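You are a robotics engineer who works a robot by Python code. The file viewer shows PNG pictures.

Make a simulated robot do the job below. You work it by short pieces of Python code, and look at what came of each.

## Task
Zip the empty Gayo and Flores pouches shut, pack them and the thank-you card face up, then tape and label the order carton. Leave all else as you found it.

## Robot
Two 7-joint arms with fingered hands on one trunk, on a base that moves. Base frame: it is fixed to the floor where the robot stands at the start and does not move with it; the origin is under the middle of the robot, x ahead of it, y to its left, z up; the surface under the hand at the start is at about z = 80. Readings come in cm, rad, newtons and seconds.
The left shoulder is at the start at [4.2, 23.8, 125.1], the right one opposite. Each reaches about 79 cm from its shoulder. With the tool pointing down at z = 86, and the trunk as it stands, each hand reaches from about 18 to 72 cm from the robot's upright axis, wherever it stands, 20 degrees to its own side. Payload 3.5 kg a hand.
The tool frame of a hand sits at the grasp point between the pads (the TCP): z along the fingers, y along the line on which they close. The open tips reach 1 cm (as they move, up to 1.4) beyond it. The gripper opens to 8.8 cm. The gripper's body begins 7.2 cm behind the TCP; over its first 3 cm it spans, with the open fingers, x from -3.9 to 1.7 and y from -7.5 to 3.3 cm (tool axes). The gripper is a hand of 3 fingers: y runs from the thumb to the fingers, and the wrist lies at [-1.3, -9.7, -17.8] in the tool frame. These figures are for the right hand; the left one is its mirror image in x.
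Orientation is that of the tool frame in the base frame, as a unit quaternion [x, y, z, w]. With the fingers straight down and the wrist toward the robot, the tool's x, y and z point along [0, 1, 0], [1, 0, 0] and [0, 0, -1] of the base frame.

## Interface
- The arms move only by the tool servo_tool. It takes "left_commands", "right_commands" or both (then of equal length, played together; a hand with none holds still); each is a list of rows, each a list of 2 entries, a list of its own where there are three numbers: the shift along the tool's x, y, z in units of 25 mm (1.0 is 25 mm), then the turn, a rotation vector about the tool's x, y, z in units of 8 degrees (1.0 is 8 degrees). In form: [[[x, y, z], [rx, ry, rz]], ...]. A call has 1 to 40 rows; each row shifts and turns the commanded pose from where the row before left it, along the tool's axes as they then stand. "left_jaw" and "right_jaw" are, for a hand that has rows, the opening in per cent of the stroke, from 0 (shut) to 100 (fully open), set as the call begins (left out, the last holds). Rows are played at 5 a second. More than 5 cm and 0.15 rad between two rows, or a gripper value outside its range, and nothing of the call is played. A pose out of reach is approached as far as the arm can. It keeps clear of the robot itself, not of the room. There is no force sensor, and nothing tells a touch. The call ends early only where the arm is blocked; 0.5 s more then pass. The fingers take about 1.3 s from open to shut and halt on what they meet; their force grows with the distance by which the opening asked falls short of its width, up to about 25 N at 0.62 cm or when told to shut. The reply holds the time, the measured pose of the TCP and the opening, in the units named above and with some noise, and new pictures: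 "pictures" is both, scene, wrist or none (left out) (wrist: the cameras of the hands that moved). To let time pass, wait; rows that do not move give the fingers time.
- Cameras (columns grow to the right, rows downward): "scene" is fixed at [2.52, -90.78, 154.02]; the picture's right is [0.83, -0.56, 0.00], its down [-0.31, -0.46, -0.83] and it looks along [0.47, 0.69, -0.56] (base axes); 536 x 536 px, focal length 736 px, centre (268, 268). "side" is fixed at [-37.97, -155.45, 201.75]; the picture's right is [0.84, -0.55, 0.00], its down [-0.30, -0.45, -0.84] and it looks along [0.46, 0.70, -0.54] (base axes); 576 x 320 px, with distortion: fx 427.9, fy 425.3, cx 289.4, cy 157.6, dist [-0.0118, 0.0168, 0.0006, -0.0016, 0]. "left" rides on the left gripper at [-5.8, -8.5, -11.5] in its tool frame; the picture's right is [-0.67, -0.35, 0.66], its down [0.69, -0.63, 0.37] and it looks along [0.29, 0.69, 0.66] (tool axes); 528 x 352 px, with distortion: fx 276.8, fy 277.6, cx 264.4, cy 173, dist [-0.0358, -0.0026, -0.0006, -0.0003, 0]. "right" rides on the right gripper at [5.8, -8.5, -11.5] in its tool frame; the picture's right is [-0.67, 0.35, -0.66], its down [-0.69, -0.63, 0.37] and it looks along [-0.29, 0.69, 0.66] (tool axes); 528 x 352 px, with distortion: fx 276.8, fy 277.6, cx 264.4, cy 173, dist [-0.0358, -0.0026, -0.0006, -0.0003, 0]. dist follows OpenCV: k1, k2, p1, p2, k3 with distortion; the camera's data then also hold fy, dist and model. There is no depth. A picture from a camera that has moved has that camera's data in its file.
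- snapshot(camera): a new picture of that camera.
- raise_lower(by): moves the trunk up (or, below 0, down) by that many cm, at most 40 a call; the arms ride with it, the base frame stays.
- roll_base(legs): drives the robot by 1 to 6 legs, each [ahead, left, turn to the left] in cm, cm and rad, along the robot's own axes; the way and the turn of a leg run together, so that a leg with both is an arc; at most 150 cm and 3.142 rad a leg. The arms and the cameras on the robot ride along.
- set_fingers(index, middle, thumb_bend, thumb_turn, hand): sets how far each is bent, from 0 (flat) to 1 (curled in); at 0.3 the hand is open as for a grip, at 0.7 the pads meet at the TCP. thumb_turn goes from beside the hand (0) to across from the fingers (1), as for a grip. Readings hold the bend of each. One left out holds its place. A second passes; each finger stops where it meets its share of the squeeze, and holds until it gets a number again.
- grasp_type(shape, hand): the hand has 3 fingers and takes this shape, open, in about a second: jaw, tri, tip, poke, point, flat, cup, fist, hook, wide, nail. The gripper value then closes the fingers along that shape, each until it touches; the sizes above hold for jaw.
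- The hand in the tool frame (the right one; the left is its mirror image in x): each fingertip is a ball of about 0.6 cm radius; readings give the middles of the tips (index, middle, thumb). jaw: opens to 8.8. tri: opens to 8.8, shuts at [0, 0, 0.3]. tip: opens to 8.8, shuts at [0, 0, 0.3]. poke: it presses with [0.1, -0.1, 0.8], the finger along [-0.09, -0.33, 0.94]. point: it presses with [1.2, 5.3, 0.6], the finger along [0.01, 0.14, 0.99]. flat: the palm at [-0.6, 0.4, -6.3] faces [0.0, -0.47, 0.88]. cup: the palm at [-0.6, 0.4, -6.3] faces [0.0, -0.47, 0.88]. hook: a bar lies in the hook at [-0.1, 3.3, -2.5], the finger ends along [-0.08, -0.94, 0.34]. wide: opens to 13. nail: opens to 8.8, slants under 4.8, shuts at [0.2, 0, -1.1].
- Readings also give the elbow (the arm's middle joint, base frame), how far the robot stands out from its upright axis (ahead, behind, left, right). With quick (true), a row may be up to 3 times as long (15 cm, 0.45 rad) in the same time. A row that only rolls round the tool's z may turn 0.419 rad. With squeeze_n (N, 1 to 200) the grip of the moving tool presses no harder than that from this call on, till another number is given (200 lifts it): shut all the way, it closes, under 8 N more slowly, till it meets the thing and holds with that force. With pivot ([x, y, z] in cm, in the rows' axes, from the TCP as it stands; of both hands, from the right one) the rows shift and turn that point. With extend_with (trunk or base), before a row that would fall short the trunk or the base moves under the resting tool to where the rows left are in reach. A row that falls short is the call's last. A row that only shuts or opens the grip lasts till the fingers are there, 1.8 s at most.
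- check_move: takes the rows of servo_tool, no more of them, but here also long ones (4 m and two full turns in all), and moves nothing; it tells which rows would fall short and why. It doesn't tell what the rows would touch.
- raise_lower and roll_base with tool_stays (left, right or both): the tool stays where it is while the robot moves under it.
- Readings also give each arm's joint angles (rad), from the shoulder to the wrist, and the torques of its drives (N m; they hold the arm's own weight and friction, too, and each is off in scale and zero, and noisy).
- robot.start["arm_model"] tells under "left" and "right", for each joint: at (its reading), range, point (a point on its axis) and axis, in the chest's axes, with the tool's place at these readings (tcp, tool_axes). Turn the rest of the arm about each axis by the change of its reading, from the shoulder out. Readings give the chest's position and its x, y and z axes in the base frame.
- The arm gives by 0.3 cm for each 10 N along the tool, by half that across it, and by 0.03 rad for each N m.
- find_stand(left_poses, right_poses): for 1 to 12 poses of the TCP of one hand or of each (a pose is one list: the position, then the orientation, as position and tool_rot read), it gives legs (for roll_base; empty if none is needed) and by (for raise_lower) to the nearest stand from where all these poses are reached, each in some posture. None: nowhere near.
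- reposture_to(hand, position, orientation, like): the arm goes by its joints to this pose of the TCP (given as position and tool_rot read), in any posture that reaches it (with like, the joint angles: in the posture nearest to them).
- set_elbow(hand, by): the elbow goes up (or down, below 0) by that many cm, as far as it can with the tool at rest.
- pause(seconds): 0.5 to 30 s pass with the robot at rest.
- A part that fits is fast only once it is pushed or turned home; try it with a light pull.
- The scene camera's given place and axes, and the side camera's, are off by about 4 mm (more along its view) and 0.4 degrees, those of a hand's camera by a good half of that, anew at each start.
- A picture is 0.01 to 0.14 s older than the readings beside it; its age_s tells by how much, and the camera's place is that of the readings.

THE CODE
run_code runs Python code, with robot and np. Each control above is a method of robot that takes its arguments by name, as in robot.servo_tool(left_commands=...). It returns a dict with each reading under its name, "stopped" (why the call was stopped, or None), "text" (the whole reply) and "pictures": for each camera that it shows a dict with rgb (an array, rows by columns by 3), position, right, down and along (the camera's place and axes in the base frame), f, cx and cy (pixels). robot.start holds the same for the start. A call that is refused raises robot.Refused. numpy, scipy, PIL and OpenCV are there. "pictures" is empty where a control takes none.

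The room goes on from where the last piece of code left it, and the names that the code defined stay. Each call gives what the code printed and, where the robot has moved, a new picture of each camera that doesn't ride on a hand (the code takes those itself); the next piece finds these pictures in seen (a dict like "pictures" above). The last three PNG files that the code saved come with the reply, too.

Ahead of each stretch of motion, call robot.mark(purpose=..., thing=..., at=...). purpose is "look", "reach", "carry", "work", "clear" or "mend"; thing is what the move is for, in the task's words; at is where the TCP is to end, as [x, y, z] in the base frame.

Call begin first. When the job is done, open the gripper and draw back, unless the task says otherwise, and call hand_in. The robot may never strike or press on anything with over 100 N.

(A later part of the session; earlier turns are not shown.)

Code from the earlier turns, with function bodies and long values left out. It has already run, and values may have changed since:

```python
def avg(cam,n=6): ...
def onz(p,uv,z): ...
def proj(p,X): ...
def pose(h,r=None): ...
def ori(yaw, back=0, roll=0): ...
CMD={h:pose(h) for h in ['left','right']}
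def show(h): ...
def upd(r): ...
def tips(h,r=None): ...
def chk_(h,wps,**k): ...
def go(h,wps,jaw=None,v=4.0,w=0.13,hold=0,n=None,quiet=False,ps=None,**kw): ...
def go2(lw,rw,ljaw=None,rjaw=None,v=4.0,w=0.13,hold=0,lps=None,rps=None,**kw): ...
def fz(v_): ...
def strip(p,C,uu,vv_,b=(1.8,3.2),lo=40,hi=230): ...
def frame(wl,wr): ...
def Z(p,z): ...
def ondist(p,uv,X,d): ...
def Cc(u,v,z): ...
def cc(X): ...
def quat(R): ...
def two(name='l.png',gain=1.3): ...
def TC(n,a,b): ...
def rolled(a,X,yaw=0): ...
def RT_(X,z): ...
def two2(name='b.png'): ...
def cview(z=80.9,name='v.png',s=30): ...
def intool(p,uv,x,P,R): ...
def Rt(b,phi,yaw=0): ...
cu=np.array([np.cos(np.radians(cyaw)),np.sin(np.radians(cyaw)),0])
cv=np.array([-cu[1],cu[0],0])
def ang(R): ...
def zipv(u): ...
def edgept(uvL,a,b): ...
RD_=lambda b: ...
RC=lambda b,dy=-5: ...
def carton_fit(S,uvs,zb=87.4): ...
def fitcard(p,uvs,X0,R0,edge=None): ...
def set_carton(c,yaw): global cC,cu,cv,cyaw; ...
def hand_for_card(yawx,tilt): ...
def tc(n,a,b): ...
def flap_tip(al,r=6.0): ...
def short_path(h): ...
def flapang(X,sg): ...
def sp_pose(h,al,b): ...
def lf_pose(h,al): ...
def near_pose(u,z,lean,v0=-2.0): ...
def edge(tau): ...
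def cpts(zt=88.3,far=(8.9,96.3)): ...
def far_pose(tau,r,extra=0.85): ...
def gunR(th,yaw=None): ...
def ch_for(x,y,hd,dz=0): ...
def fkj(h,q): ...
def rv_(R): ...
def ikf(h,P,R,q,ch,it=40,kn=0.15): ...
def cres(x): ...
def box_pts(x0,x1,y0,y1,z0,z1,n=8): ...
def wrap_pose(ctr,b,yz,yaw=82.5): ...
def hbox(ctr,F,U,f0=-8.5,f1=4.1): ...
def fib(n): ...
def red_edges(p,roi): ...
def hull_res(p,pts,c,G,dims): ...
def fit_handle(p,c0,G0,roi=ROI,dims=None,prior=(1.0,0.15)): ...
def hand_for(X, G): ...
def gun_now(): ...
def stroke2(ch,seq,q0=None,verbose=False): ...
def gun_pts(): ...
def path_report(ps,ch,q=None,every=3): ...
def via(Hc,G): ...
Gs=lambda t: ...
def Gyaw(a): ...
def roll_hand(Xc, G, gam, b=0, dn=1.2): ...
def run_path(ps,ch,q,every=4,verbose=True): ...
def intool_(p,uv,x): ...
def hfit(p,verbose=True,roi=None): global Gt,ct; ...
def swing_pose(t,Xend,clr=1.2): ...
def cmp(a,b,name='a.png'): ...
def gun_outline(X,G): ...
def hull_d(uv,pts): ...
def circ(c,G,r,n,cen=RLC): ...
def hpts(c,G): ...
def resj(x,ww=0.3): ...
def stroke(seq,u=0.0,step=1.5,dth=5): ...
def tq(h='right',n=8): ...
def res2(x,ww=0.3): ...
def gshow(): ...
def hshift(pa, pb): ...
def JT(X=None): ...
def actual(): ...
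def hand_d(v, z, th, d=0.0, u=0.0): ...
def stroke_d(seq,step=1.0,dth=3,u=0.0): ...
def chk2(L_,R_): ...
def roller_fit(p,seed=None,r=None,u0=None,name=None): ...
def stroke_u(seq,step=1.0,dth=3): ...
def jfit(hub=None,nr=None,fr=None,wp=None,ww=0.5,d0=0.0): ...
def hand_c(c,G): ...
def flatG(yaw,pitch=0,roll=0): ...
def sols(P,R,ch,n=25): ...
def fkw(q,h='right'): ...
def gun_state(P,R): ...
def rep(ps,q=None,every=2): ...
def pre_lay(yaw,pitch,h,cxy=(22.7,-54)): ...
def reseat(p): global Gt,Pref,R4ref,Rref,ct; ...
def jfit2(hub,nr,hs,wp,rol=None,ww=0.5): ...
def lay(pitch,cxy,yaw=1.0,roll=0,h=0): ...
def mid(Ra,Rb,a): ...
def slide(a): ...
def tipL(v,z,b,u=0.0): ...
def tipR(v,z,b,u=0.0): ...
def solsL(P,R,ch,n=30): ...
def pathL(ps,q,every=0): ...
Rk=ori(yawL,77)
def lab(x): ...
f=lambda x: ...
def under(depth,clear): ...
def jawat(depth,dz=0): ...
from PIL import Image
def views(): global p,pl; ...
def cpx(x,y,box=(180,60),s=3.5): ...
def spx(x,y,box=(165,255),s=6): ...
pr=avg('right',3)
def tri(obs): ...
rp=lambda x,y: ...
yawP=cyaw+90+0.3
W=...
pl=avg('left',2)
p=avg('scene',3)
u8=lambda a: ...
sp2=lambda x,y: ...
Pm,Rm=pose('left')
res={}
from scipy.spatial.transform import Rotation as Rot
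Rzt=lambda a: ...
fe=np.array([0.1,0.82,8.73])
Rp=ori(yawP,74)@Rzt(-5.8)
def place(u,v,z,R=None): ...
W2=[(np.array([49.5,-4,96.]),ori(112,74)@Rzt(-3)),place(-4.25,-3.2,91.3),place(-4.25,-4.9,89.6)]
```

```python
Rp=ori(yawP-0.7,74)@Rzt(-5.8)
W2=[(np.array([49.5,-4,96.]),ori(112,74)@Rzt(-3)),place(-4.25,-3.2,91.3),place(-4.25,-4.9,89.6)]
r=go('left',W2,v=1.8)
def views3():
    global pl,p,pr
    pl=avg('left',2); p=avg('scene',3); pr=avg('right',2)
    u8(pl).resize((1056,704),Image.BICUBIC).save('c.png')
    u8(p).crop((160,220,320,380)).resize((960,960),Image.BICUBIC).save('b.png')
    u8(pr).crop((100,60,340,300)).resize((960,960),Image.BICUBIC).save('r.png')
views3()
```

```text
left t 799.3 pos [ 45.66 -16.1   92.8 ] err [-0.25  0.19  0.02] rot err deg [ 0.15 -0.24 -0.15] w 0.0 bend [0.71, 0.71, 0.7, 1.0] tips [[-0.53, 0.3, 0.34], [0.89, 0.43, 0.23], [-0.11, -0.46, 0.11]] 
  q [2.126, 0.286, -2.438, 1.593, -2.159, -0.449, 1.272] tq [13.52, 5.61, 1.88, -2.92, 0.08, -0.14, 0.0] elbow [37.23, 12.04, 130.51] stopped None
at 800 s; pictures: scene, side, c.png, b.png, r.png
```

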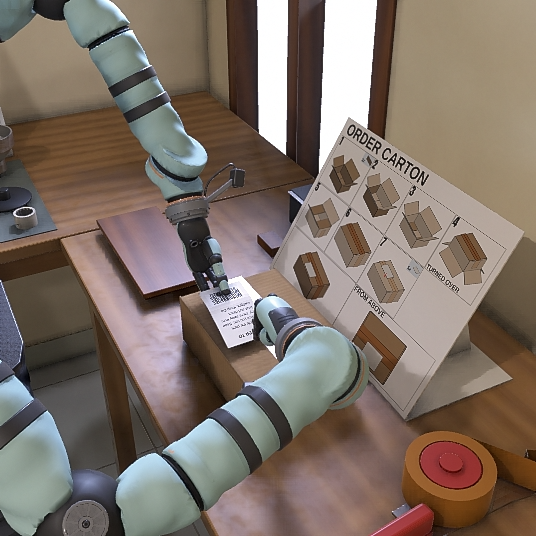

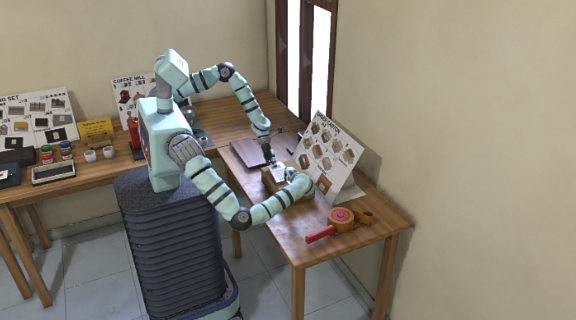

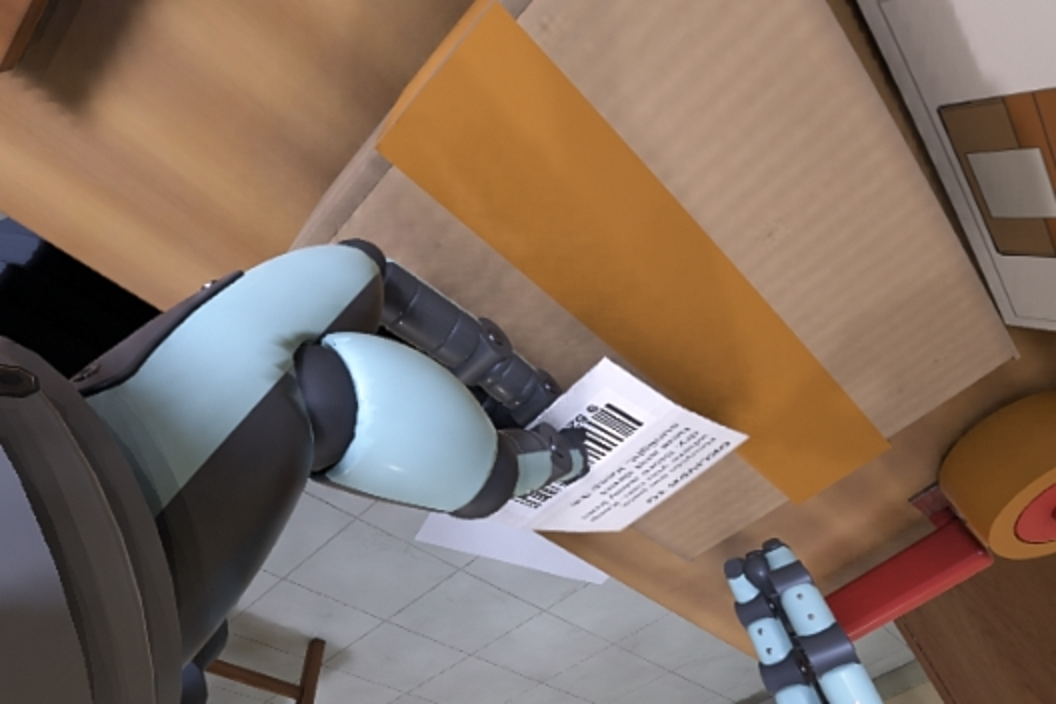

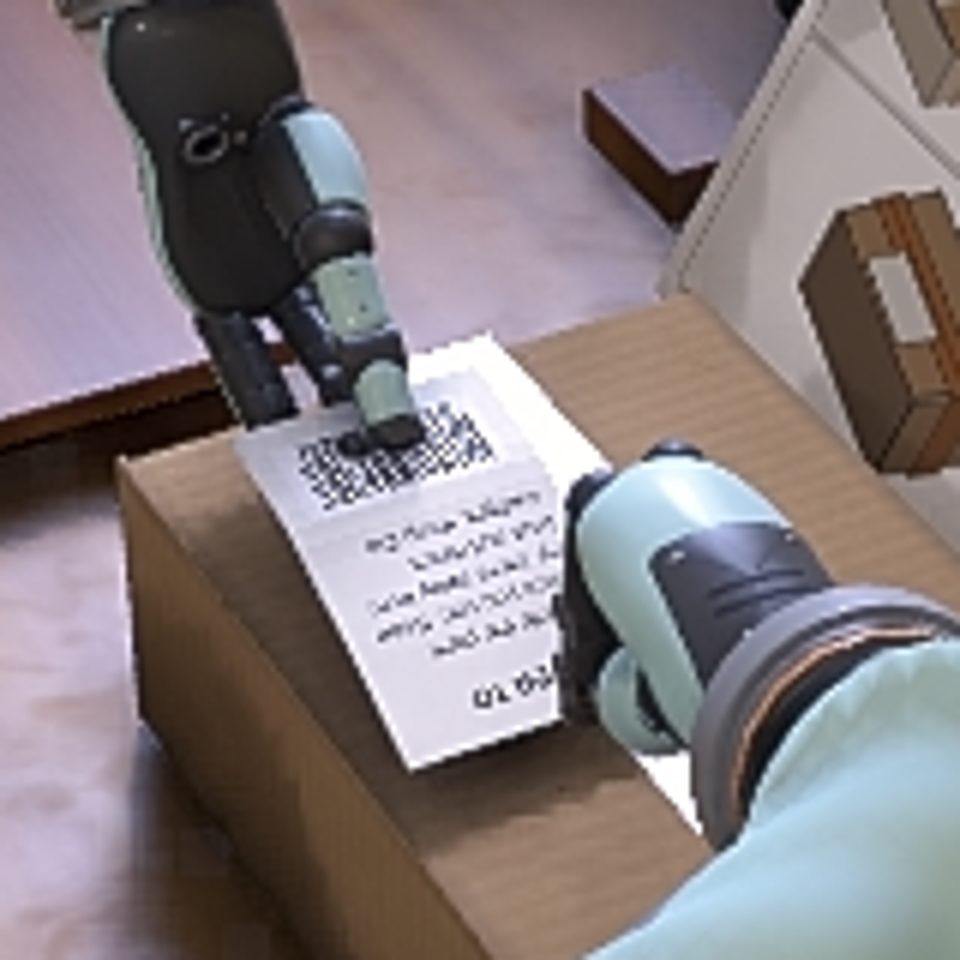

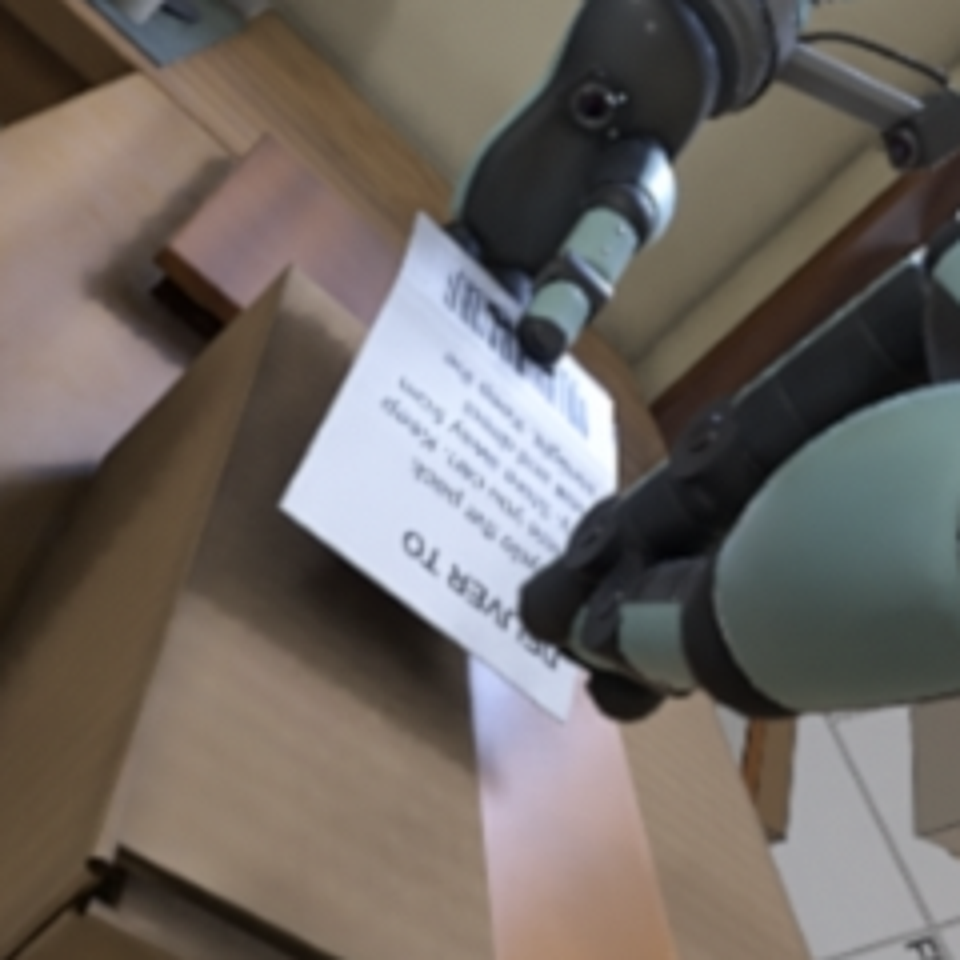

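```python
r4=lambda x,y:(100+x/4-0.5,60+y/4-0.5)
sp3=lambda x,y:spx(x,y,(160,220),6)
for nm,obs in dict(FL=[(pl,rp(749,437)),(pr,r4(566,722))],FR=[(pl,rp(621,531)),(pr,r4(280,507)),(p,sp3(410,771))],NR=[(pr,r4(420,210)),(p,sp3(231,437))],NL=[(pl,rp(606,356)),(p,sp3(481,365))]).items():
    X=tri(obs); print(nm,np.round(cc(X),2),[np.round(np.ravel(proj(a,X))-b,1) for a,b in obs])
for xy in [(415,540),(603,584),(430,512)]:
    print(onz(pl,rp(*xy),0),onz(pl,rp(*xy),80))
u8(pl).crop((180,230,330,330)).resize((1200,800),Image.BICUBIC).save('c.png')
sd=avg('side',3); u8(sd).crop((150,130,420,320)).resize((1080,760),Image.BICUBIC).save('b.png')
```

```text
FL [-1.22 -4.18 89.66] [array([-0.7,  0.1]), array([0.6, 0.4])]
FR [-7.81 -4.69 89.64] [array([-0.5,  1.4]), array([-1.1,  4.9]), array([-0.9, -1.4])]
NR [-8.13  3.93 93.34] [array([0.7, 0.4]), array([-0.5,  0.2])]
NL [-1.2   4.65 92.7 ] [array([ 1.2, -0.4]), array([-0.4,  0. ])]
[-69.89 -74.54   0.  ] [ 25.17 -23.18  80.  ]
[ -57.4 -139.     0. ] [ 28.02 -37.85  80.  ]
[-57.   -71.46   0.  ] [ 28.1  -22.48  80.  ]
at 802 s; pictures: c.png, b.png
```

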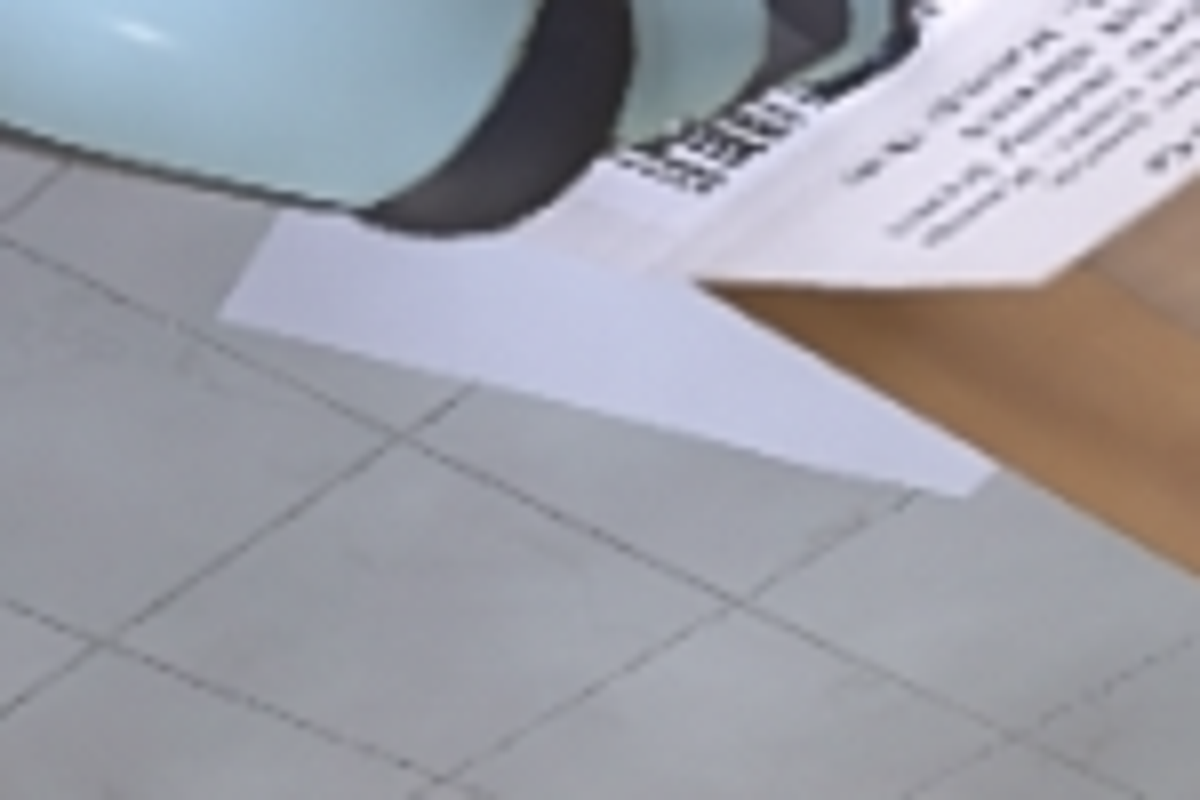

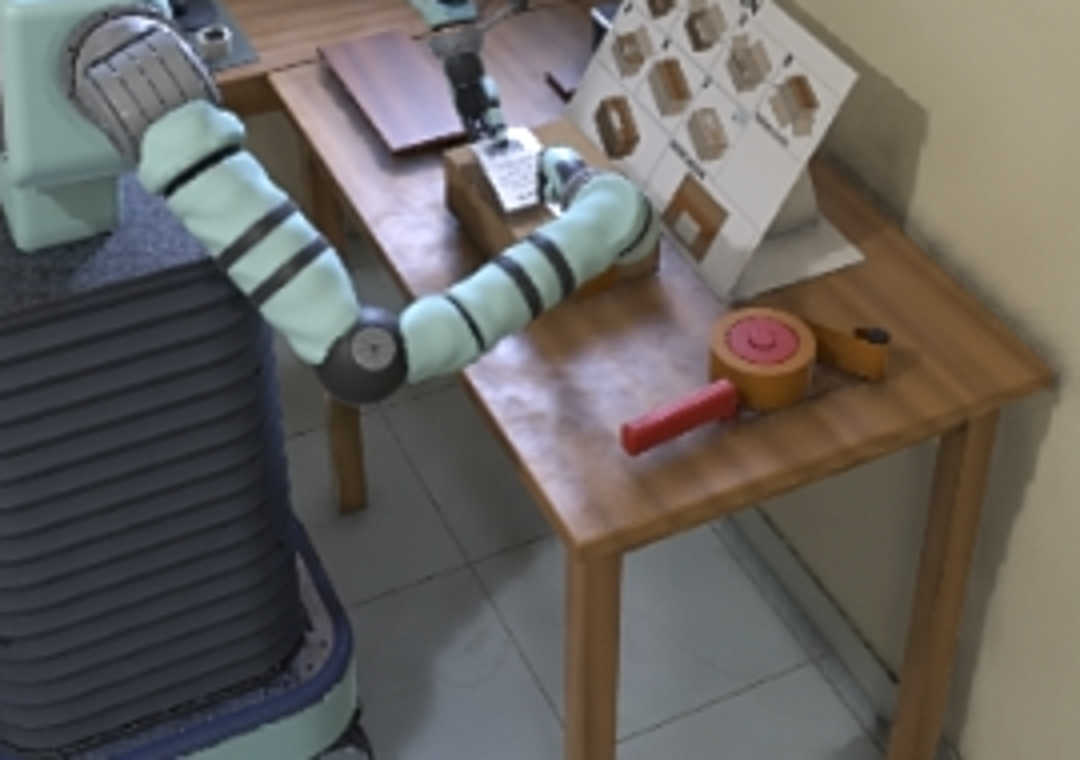

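```python
RR=CMD['right'][1].copy()
tref=np.array([-0.14,0.03,0.23])
def rt(u,v,z,R=None):
    R=RR if R is None else R
    return (Cc(u,v,z)-R@tref,R)
Rp=ori(yawP-0.7-1.3,74)@Rzt(-5.8)
LW=[place(-4.05,-5.35,88.9),place(-4.05,-5.3,88.15)]
print([cc(a[0]) for a in LW])
r=go2(LW,[rt(-4.25,-5.8,91.4),rt(-4.25,-4.2,90.5)])
show('left');show('right');print([cc(t) for t in tips('right')])
views3()
```

```text
[array([-3.63,  2.81, 92.08]), array([-3.63,  2.86, 91.33])]
left t 805.2 pos [ 46.04 -16.58  91.43] err [-0.21  0.15  0.1 ] rot err deg [ 0.25 -0.16 -0.07] w 0.0 bend [0.71, 0.71, 0.7, 1.0] tips [[-0.53, 0.3, 0.34], [0.89, 0.43, 0.23], [-0.05, -0.28, 0.23]] 
  q [2.091, 0.248, -2.454, 1.527, -2.168, -0.485, 1.286] tq [12.77, 5.57, 1.77, -2.37, 0.04, -0.11, -0.01] elbow [37.62, 11.31, 129.26] stopped None
right t 805.2 pos [ 44.71 -23.89  90.69] err [-0.03 -0.09  0.02] rot err deg [0. 0. 0.] w 0.02 bend [0.7, 0.72, 0.7, 1.0] tips [[0.61, 0.21, 0.3], [-0.89, -0.16, 0.16], [-0.09, 0.31, 0.13]] 
  q [0.41, 0.717, -0.195, 1.602, 2.33, -1.454, -0.82] tq [7.26, 4.56, 5.86, 4.34, 0.84, 0.22, 0.02] elbow [12.79, -44.34, 97.37] stopped None
left t 805.2 pos [ 46.04 -16.58  91.43] err [-0.21  0.15  0.1 ] rot err deg [ 0.25 -0.16 -0.07] w 0.0 bend [0.71, 0.71, 0.7, 1.0] tips [[-0.53, 0.3, 0.34], [0.89, 0.43, 0.23], [-0.05, -0.28, 0.23]] 
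  q [2.091, 0.248, -2.454, 1.527, -2.168, -0.485, 1.286] tq [12.77, 5.57, 1.77, -2.37, 0.04, -0.11, -0.01] elbow [37.62, 11.31, 129.26] stopped None
right t 805.2 pos [ 44.71 -23.89  90.69] err [-0.03 -0.09  0.02] rot err deg [0. 0. 0.] w 0.02 bend [0.7, 0.72, 0.7, 1.0] tips [[0.61, 0.21, 0.3], [-0.89, -0.16, 0.16], [-0.09, 0.31, 0.13]] 
  q [0.41, 0.717, -0.195, 1.602, 2.33, -1.454, -0.82] tq [7.26, 4.56, 5.86, 4.34, 0.84, 0.22, 0.02] elbow [12.79, -44.34, 97.37] stopped None
[array([-4.98, -3.97, 90.57]), array([-3.57, -4.61, 90.46]), array([-4.29, -4.11, 90.76])]
at 806 s; pictures: scene, side, c.png, b.png, r.png
```

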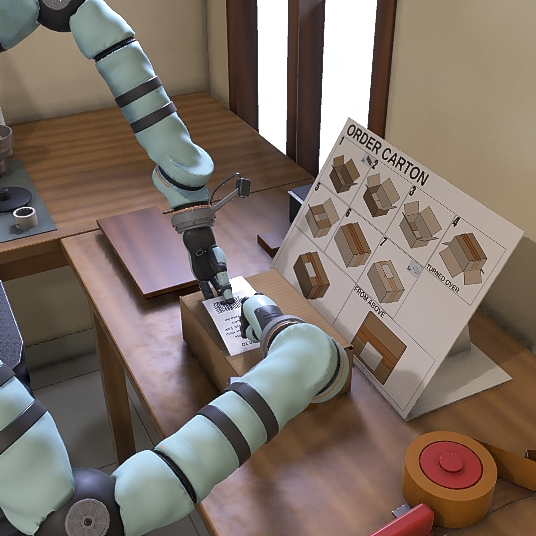

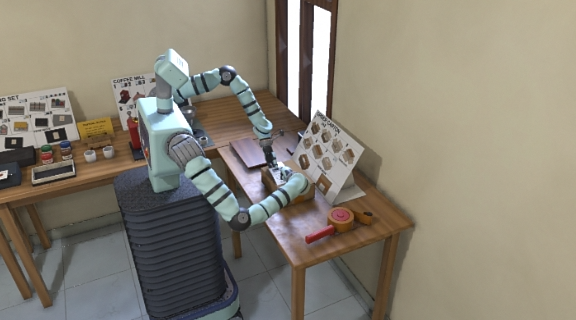

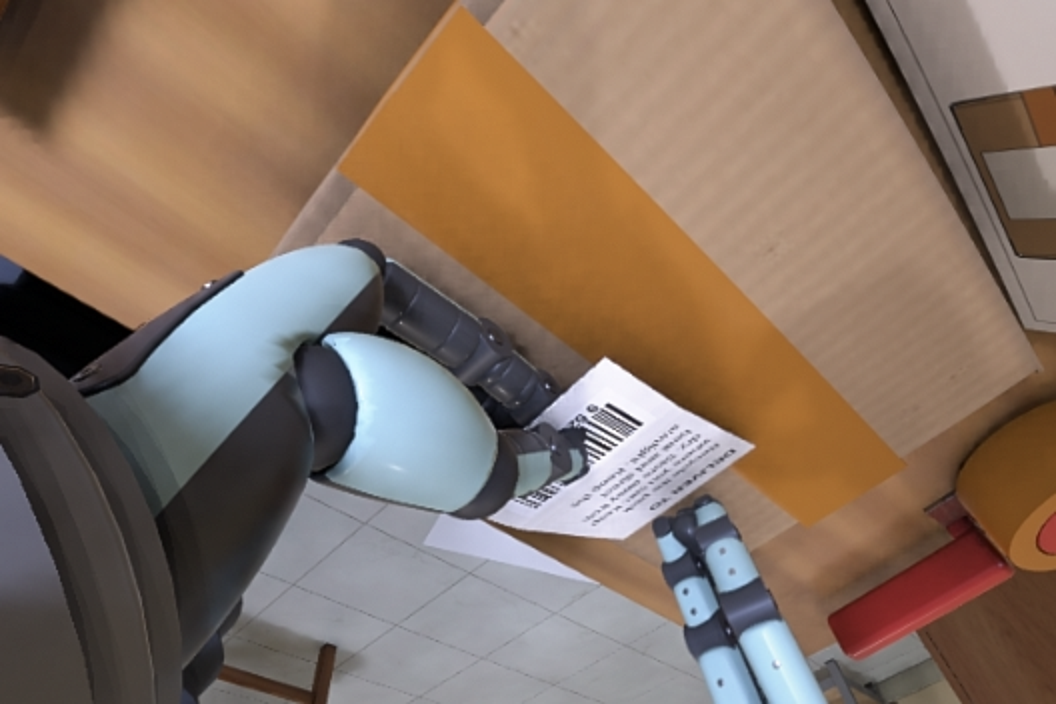

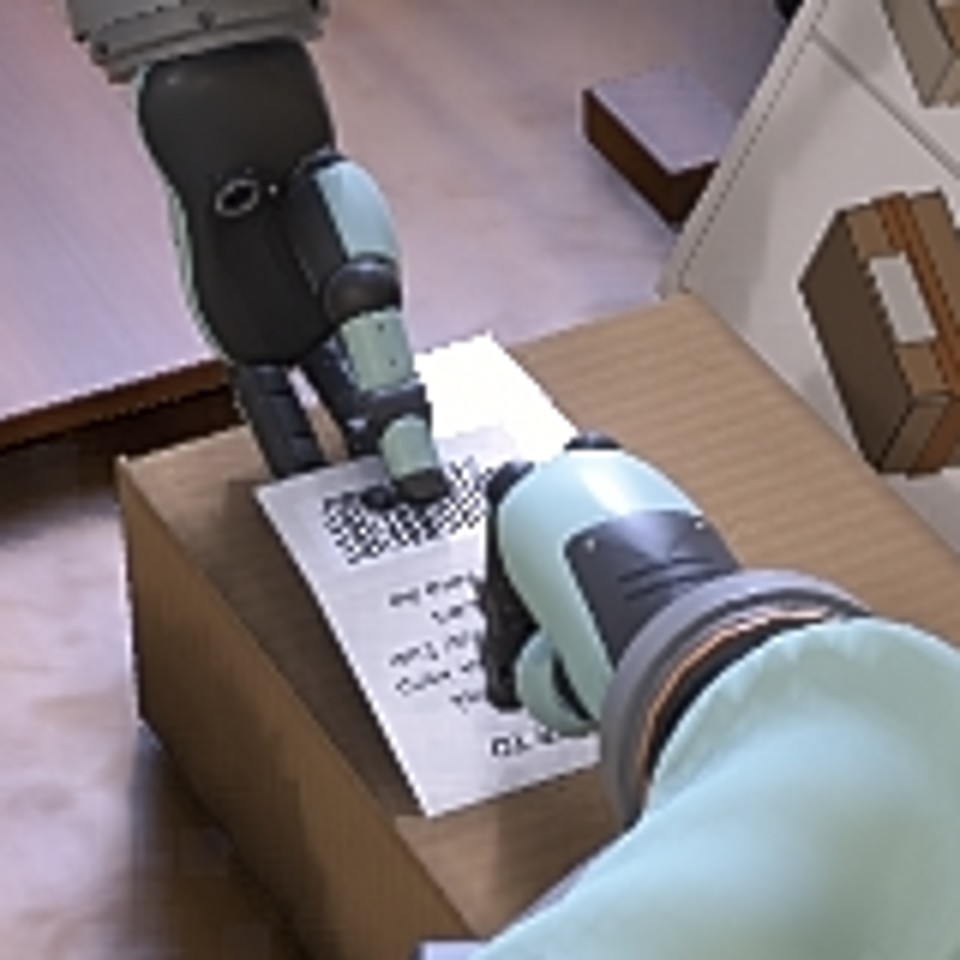

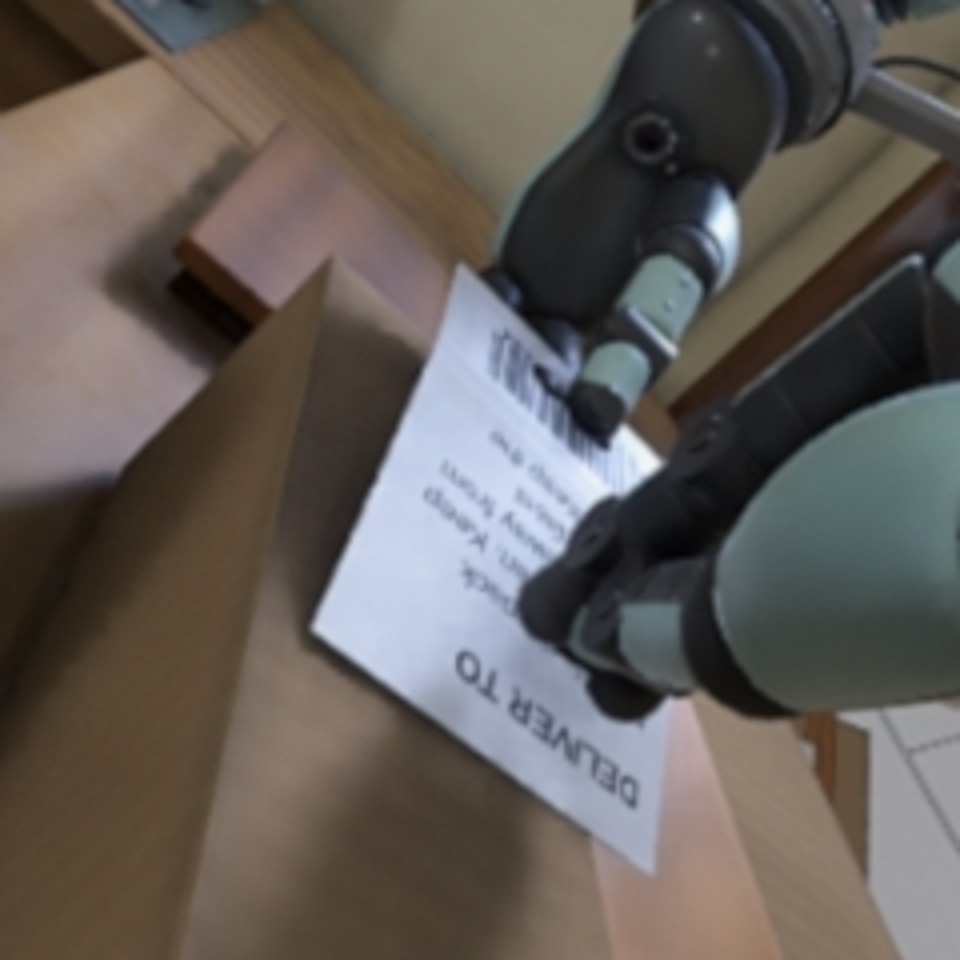

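```python
for nm,obs in dict(FL=[(pl,rp(755,445)),(pr,r4(652,875))],FR=[(pl,rp(623,540)),(pr,r4(311,628)),(p,sp3(427,816))],NR=[(pr,r4(459,262)),(p,sp3(254,488))],NL=[(pl,rp(606,356)),(p,sp3(505,422))]).items():
    X=tri(obs); print(nm,np.round(cc(X),2),[np.round(np.ravel(proj(a,X))-b,1) for a,b in obs])
print('right cam',[np.round(cc(onz(pr,r4(*a),88.55)),2) for a in [(652,875),(311,628),(330,257),(185,950),(592,840),(610,950),(775,950)]])
print('left cam',[np.round(cc(onz(pl,rp(*a),88.55)),2) for a in [(755,445),(623,540),(338,168),(805,526),(459,3),(906,464),(1040,370)]])
print('scene',[np.round(cc(onz(p,sp3(*a),88.55)),2) for a in [(427,816),(600,762),(117,459),(480,935)]])
```

```text
FL [-1.01 -4.94 88.49] [array([-1.6, -0.1]), array([1.6, 0.9])]
FR [-7.66 -5.18 88.54] [array([-1. ,  1.1]), array([0.2, 5.5]), array([-0.8, -1. ])]
NR [-7.67  3.87 91.72] [array([1. , 0.6]), array([-0.6,  0.3])]
NL [-0.81  4.05 91.24] [array([-0.1,  0. ]), array([-0.,  0.])]
right cam [array([-1.26, -5.07, 88.55]), array([-7.72, -4.78, 88.55]), array([-8.65,  9.99, 88.55]), array([ -8.49, -10.11,  88.55]), array([-2.61, -5.19, 88.55]), array([-2.69, -7.16, 88.55]), array([ 1.88, -4.86, 88.55])]
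left cam [array([-0.92, -4.97, 88.55]), array([-7.51, -5.13, 88.55]), array([-2.16, 11.37, 88.55]), array([ -2.24, -10.91,  88.55]), array([ 2.44, 11.4 , 88.55]), array([  2.4 , -10.96,  88.55]), array([  7.96, -10.55,  88.55])]
scene [array([-7.66, -5.43, 88.55]), array([-3.33, -5.63, 88.55]), array([-8.47, 10.7 , 88.55]), array([-8.39, -9.57, 88.55])]
at 806 s; pictures: none, as the robot has not moved
```

```python
robot.mark(purpose='work',thing='pin the end of the label onto the carton',at=[round(float(x),1) for x in rt(-4.3,-3.9,88.9)[0]])
r=go('right',[rt(-4.3,-3.9,89.6),rt(-4.3,-3.9,88.85)],v=0.45)
print([cc(t) for t in tips('right')]); show('left')
views3()
```

```text
right t 807.5 pos [ 44.86 -23.69  89.44] err [ 0.14 -0.19  0.42] rot err deg [ 0.16 -0.42  0.12] w 0.02 bend [0.71, 0.72, 0.7, 1.0] tips [[0.55, 0.03, 0.29], [-1.04, -0.12, 0.31], [-0.16, 0.59, -0.03]] 
  q [0.401, 0.691, -0.201, 1.573, 2.32, -1.452, -0.859] tq [3.24, 5.02, 1.94, 0.84, -2.53, -0.77, -0.05] elbow [12.42, -43.54, 96.53] stopped None
[array([-4.82, -3.92, 89.22]), array([-3.27, -4.31, 89.12]), array([-4.07, -3.77, 89.8 ])]
left t 807.5 pos [ 45.85 -16.69  91.31] err [-0.4   0.04 -0.02] rot err deg [ 0.24 -0.32 -0.09] w 0.0 bend [0.71, 0.71, 0.7, 1.0] tips [[-0.53, 0.3, 0.34], [0.92, 0.46, 0.21], [-0.05, -0.28, 0.23]] 
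  q [2.087, 0.241, -2.456, 1.518, -2.168, -0.489, 1.292] tq [13.33, 6.74, 1.6, -3.01, 0.03, -0.22, 0.02] elbow [37.68, 10.88, 129.32] stopped None
at 808 s; pictures: scene, side, c.png, b.png, r.png
```

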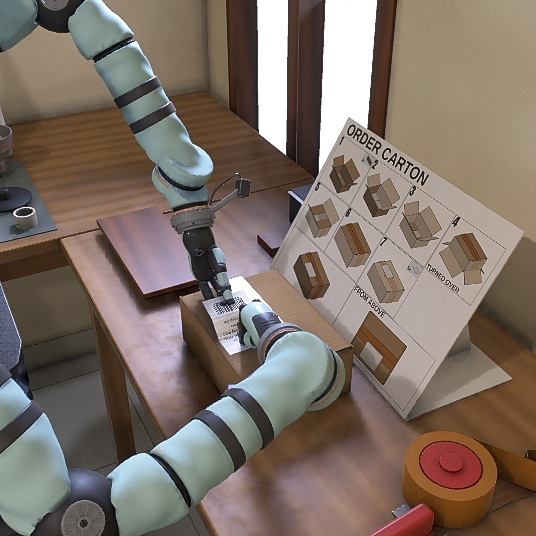

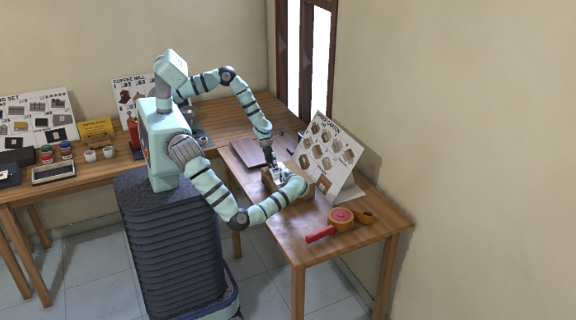

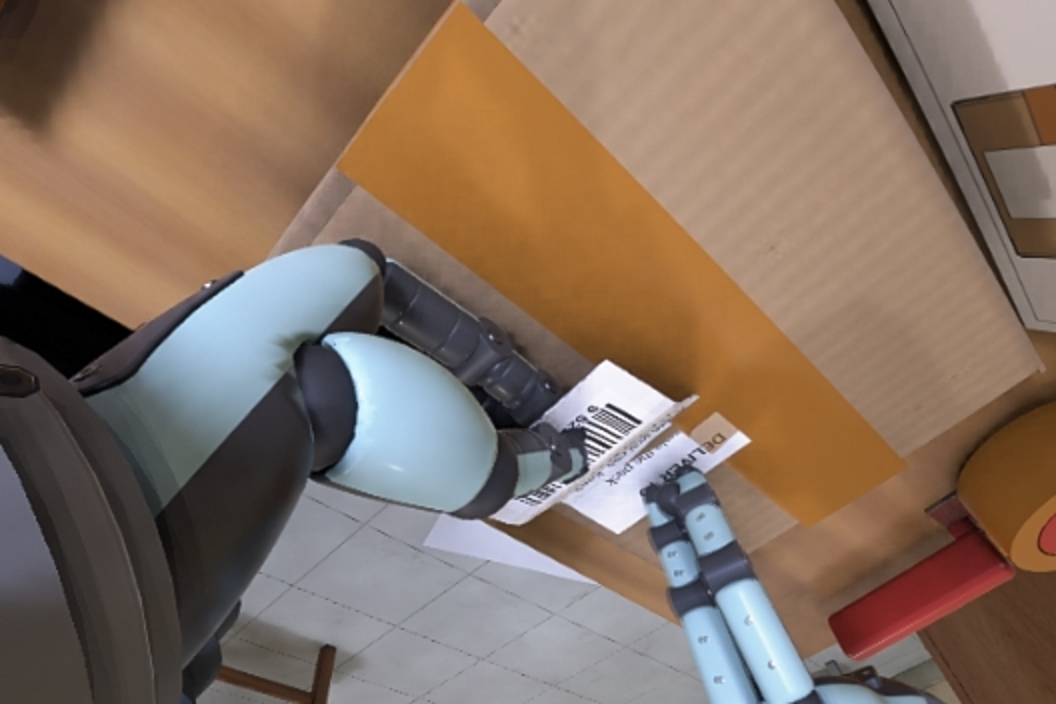

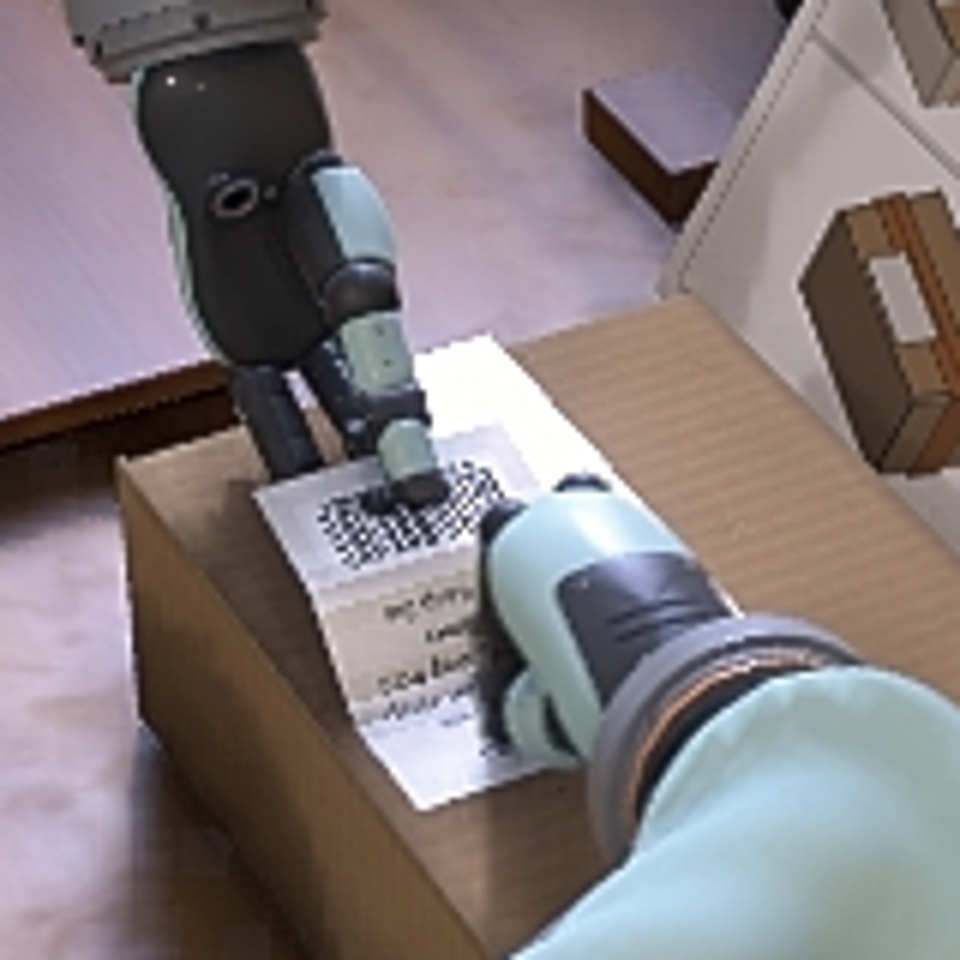

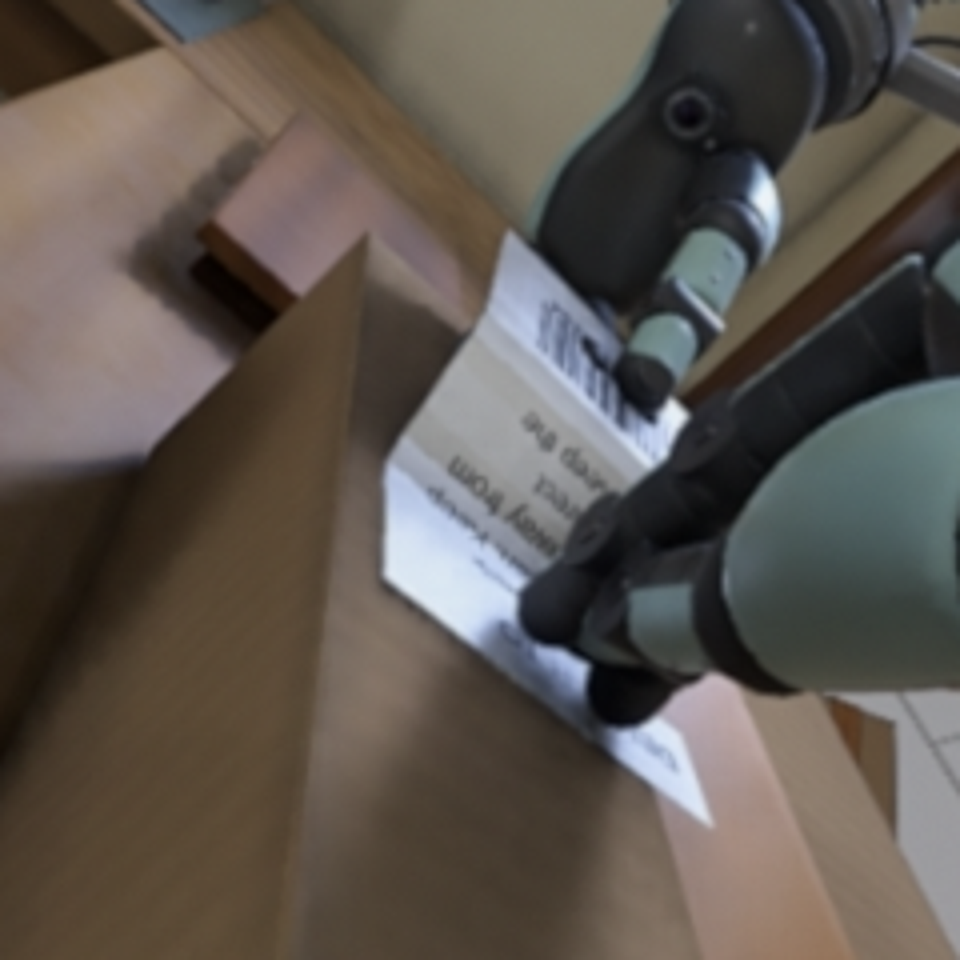

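```python
PL,RL=CMD['left']
robot.mark(purpose='clear',thing='let go of the label, left fingers out from under it',at=[round(float(x),1) for x in PL+8*cv+np.array([0,0,3])])
r=robot.set_fingers(hand='left',thumb_bend=0.52); upd(r); show('left')
r=go('left',[(PL+4.6*cv+np.array([0,0,0.1]),RL)],v=0.8)
views3()
```

```text
left t 810.1 pos [ 45.9  -16.59  91.38] err [-0.35  0.14  0.05] rot err deg [ 0.24 -0.22 -0.16] w 1.17 bend [0.71, 0.71, 0.6, 1.0] tips [[-0.53, 0.3, 0.34], [0.94, 0.4, 0.22], [0.05, -2.23, 0.33]] 
  q [2.087, 0.241, -2.457, 1.517, -2.168, -0.492, 1.295] tq [13.14, 5.67, 1.68, -2.86, 0.07, -0.07, 0.03] elbow [37.65, 11.19, 129.41] stopped None
left t 811.7 pos [ 46.77 -12.03  91.49] err [0.05 0.13 0.06] rot err deg [ 0.26 -0.18  0.09] w 1.11 bend [0.71, 0.71, 0.6, 1.0] tips [[-0.59, 0.24, 0.22], [0.96, 0.39, 0.17], [0.05, -2.23, 0.33]] 
  q [2.079, 0.361, -2.484, 1.614, -2.176, -0.49, 1.196] tq [13.86, 4.97, 1.7, -2.66, 0.03, -0.16, 0.02] elbow [38.59, 14.9, 130.11] stopped None
at 813 s; pictures: scene, side, c.png, b.png, r.png
```

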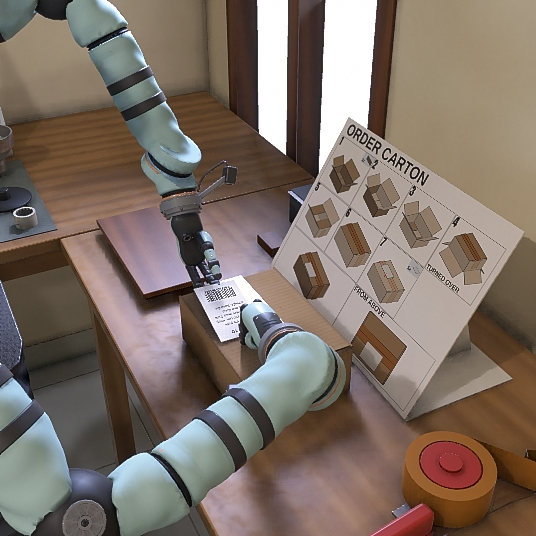

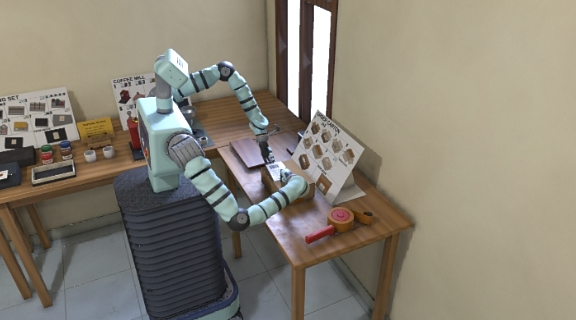

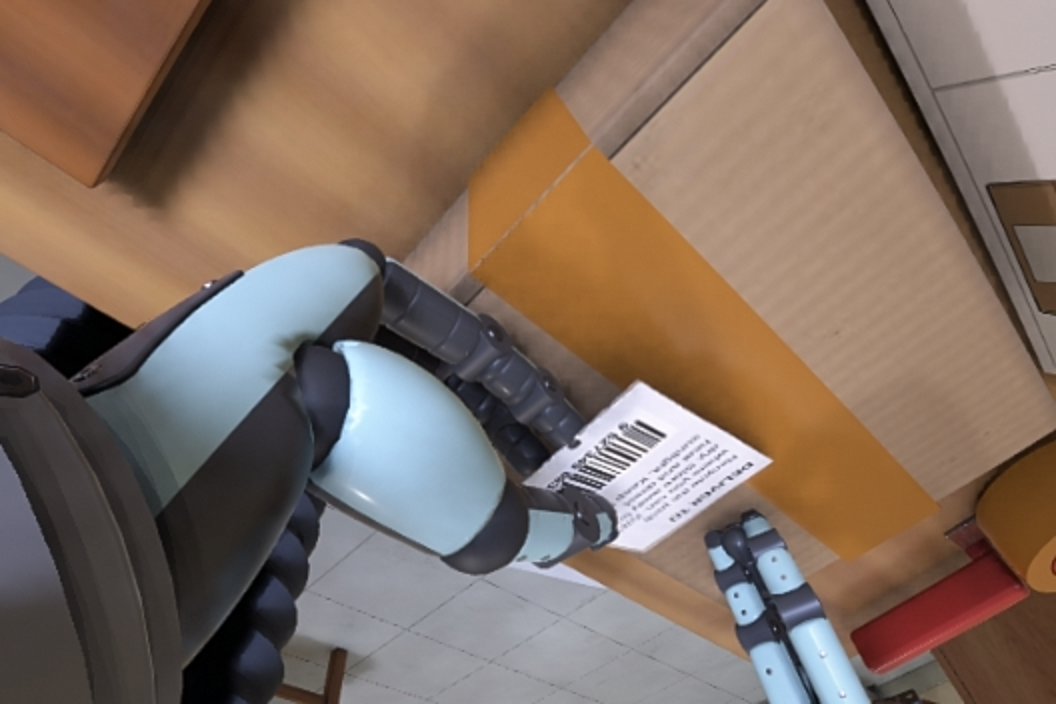

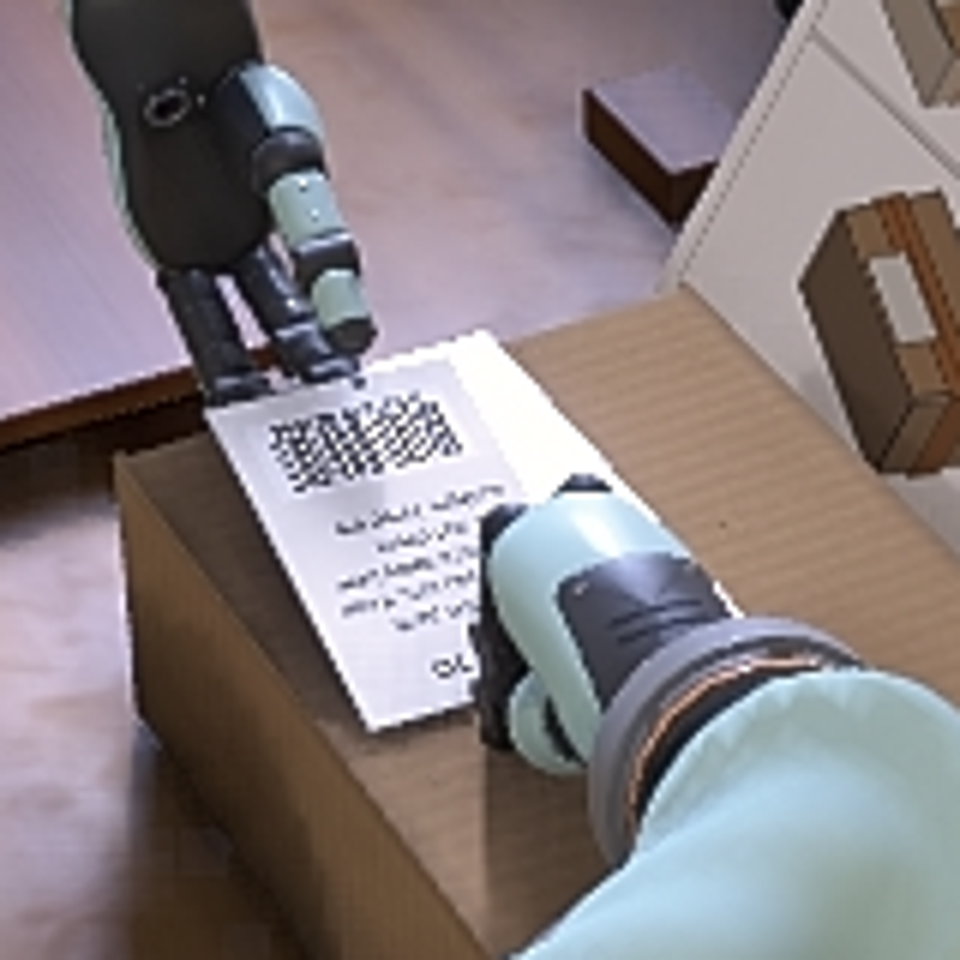

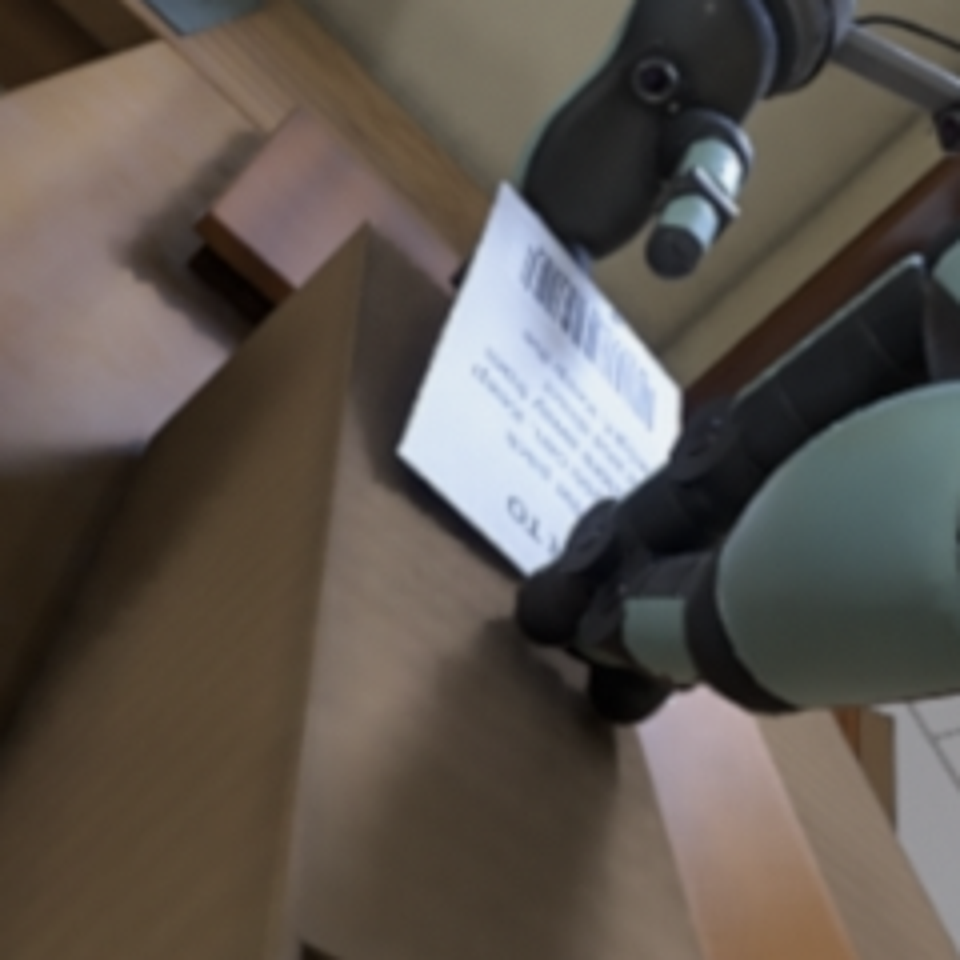

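```python
pl=avg('left',5)
u8(pl).crop((240,180,400,290)).resize((1280,880),Image.BICUBIC).save('c.png')
p=avg('scene',5)
u8(p).crop((180,255,260,350)).resize((880,1045),Image.BICUBIC).save('b.png')
for nm,obs in dict(FL=[(pl,rp(773,460))],FR=[(pl,rp(641,553)),(pr,r4(398,453)),(p,sp3(369,732))],NR=[(pr,r4(505,181)),(p,sp3(205,411))],NL=[(pl,rp(638,380)),(p,sp3(452,340))]).items():
    if len(obs)==1: print(nm,cc(onz(obs[0][0],obs[0][1],88.6)));continue
    X=tri(obs); print(nm,np.round(cc(X),2),[np.round(np.ravel(proj(a,X))-b,1) for a,b in obs])
print([np.round(cc(t),2) for t in tips('left')],[np.round(np.ravel(proj(pl,t)),1)*2 for t in tips('left')])
show('right');print([np.round(cc(t),2) for t in tips('right')])
print('scene',[np.round(cc(onz(p,sp3(*a),88.55)),2) for a in [(114,453),(480,935),(684,284)]])
```

```text
FL [-0.94 -1.65 88.6 ]
FR [-7.61 -1.94 88.65] [array([1.3, 0.5]), array([-1.7,  2.9]), array([-1.1, -1. ])]
NR [-7.48  7.16 91.86] [array([0.8, 0.5]), array([-0.5,  0.2])]
NL [-0.63  7.56 91.5 ] [array([ 1.9, -0.7]), array([-0.7,  0. ])]
[array([-3.03,  7.45, 91.14]), array([-4.58,  7.54, 91.16]), array([-3.44,  6.65, 93.53])] [array([574.4, 425.6]), array([533.4, 456.8]), array([599.4, 515.8])]
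right t 811.7 pos [ 44.92 -23.64  89.41] err [ 0.2  -0.14  0.39] rot err deg [ 0.04 -0.48 -0.02] w 0.02 bend [0.7, 0.72, 0.7, 1.0] tips [[0.67, 0.11, 0.31], [-1.04, -0.12, 0.31], [-0.07, 0.4, 0.08]] 
  q [0.4, 0.691, -0.201, 1.573, 2.316, -1.452, -0.86] tq [3.79, 3.66, 0.25, 2.0, -1.53, -0.95, 0.17] elbow [12.42, -43.54, 96.53] stopped None
[array([-4.87, -3.77, 89.22]), array([-3.22, -4.25, 89.09]), array([-4.12, -3.79, 89.57])]
scene [array([-8.44, 10.98, 88.55]), array([-8.39, -9.57, 88.55]), array([ 7.94, 10.83, 88.55])]
at 816 s; pictures: c.png, b.png
```

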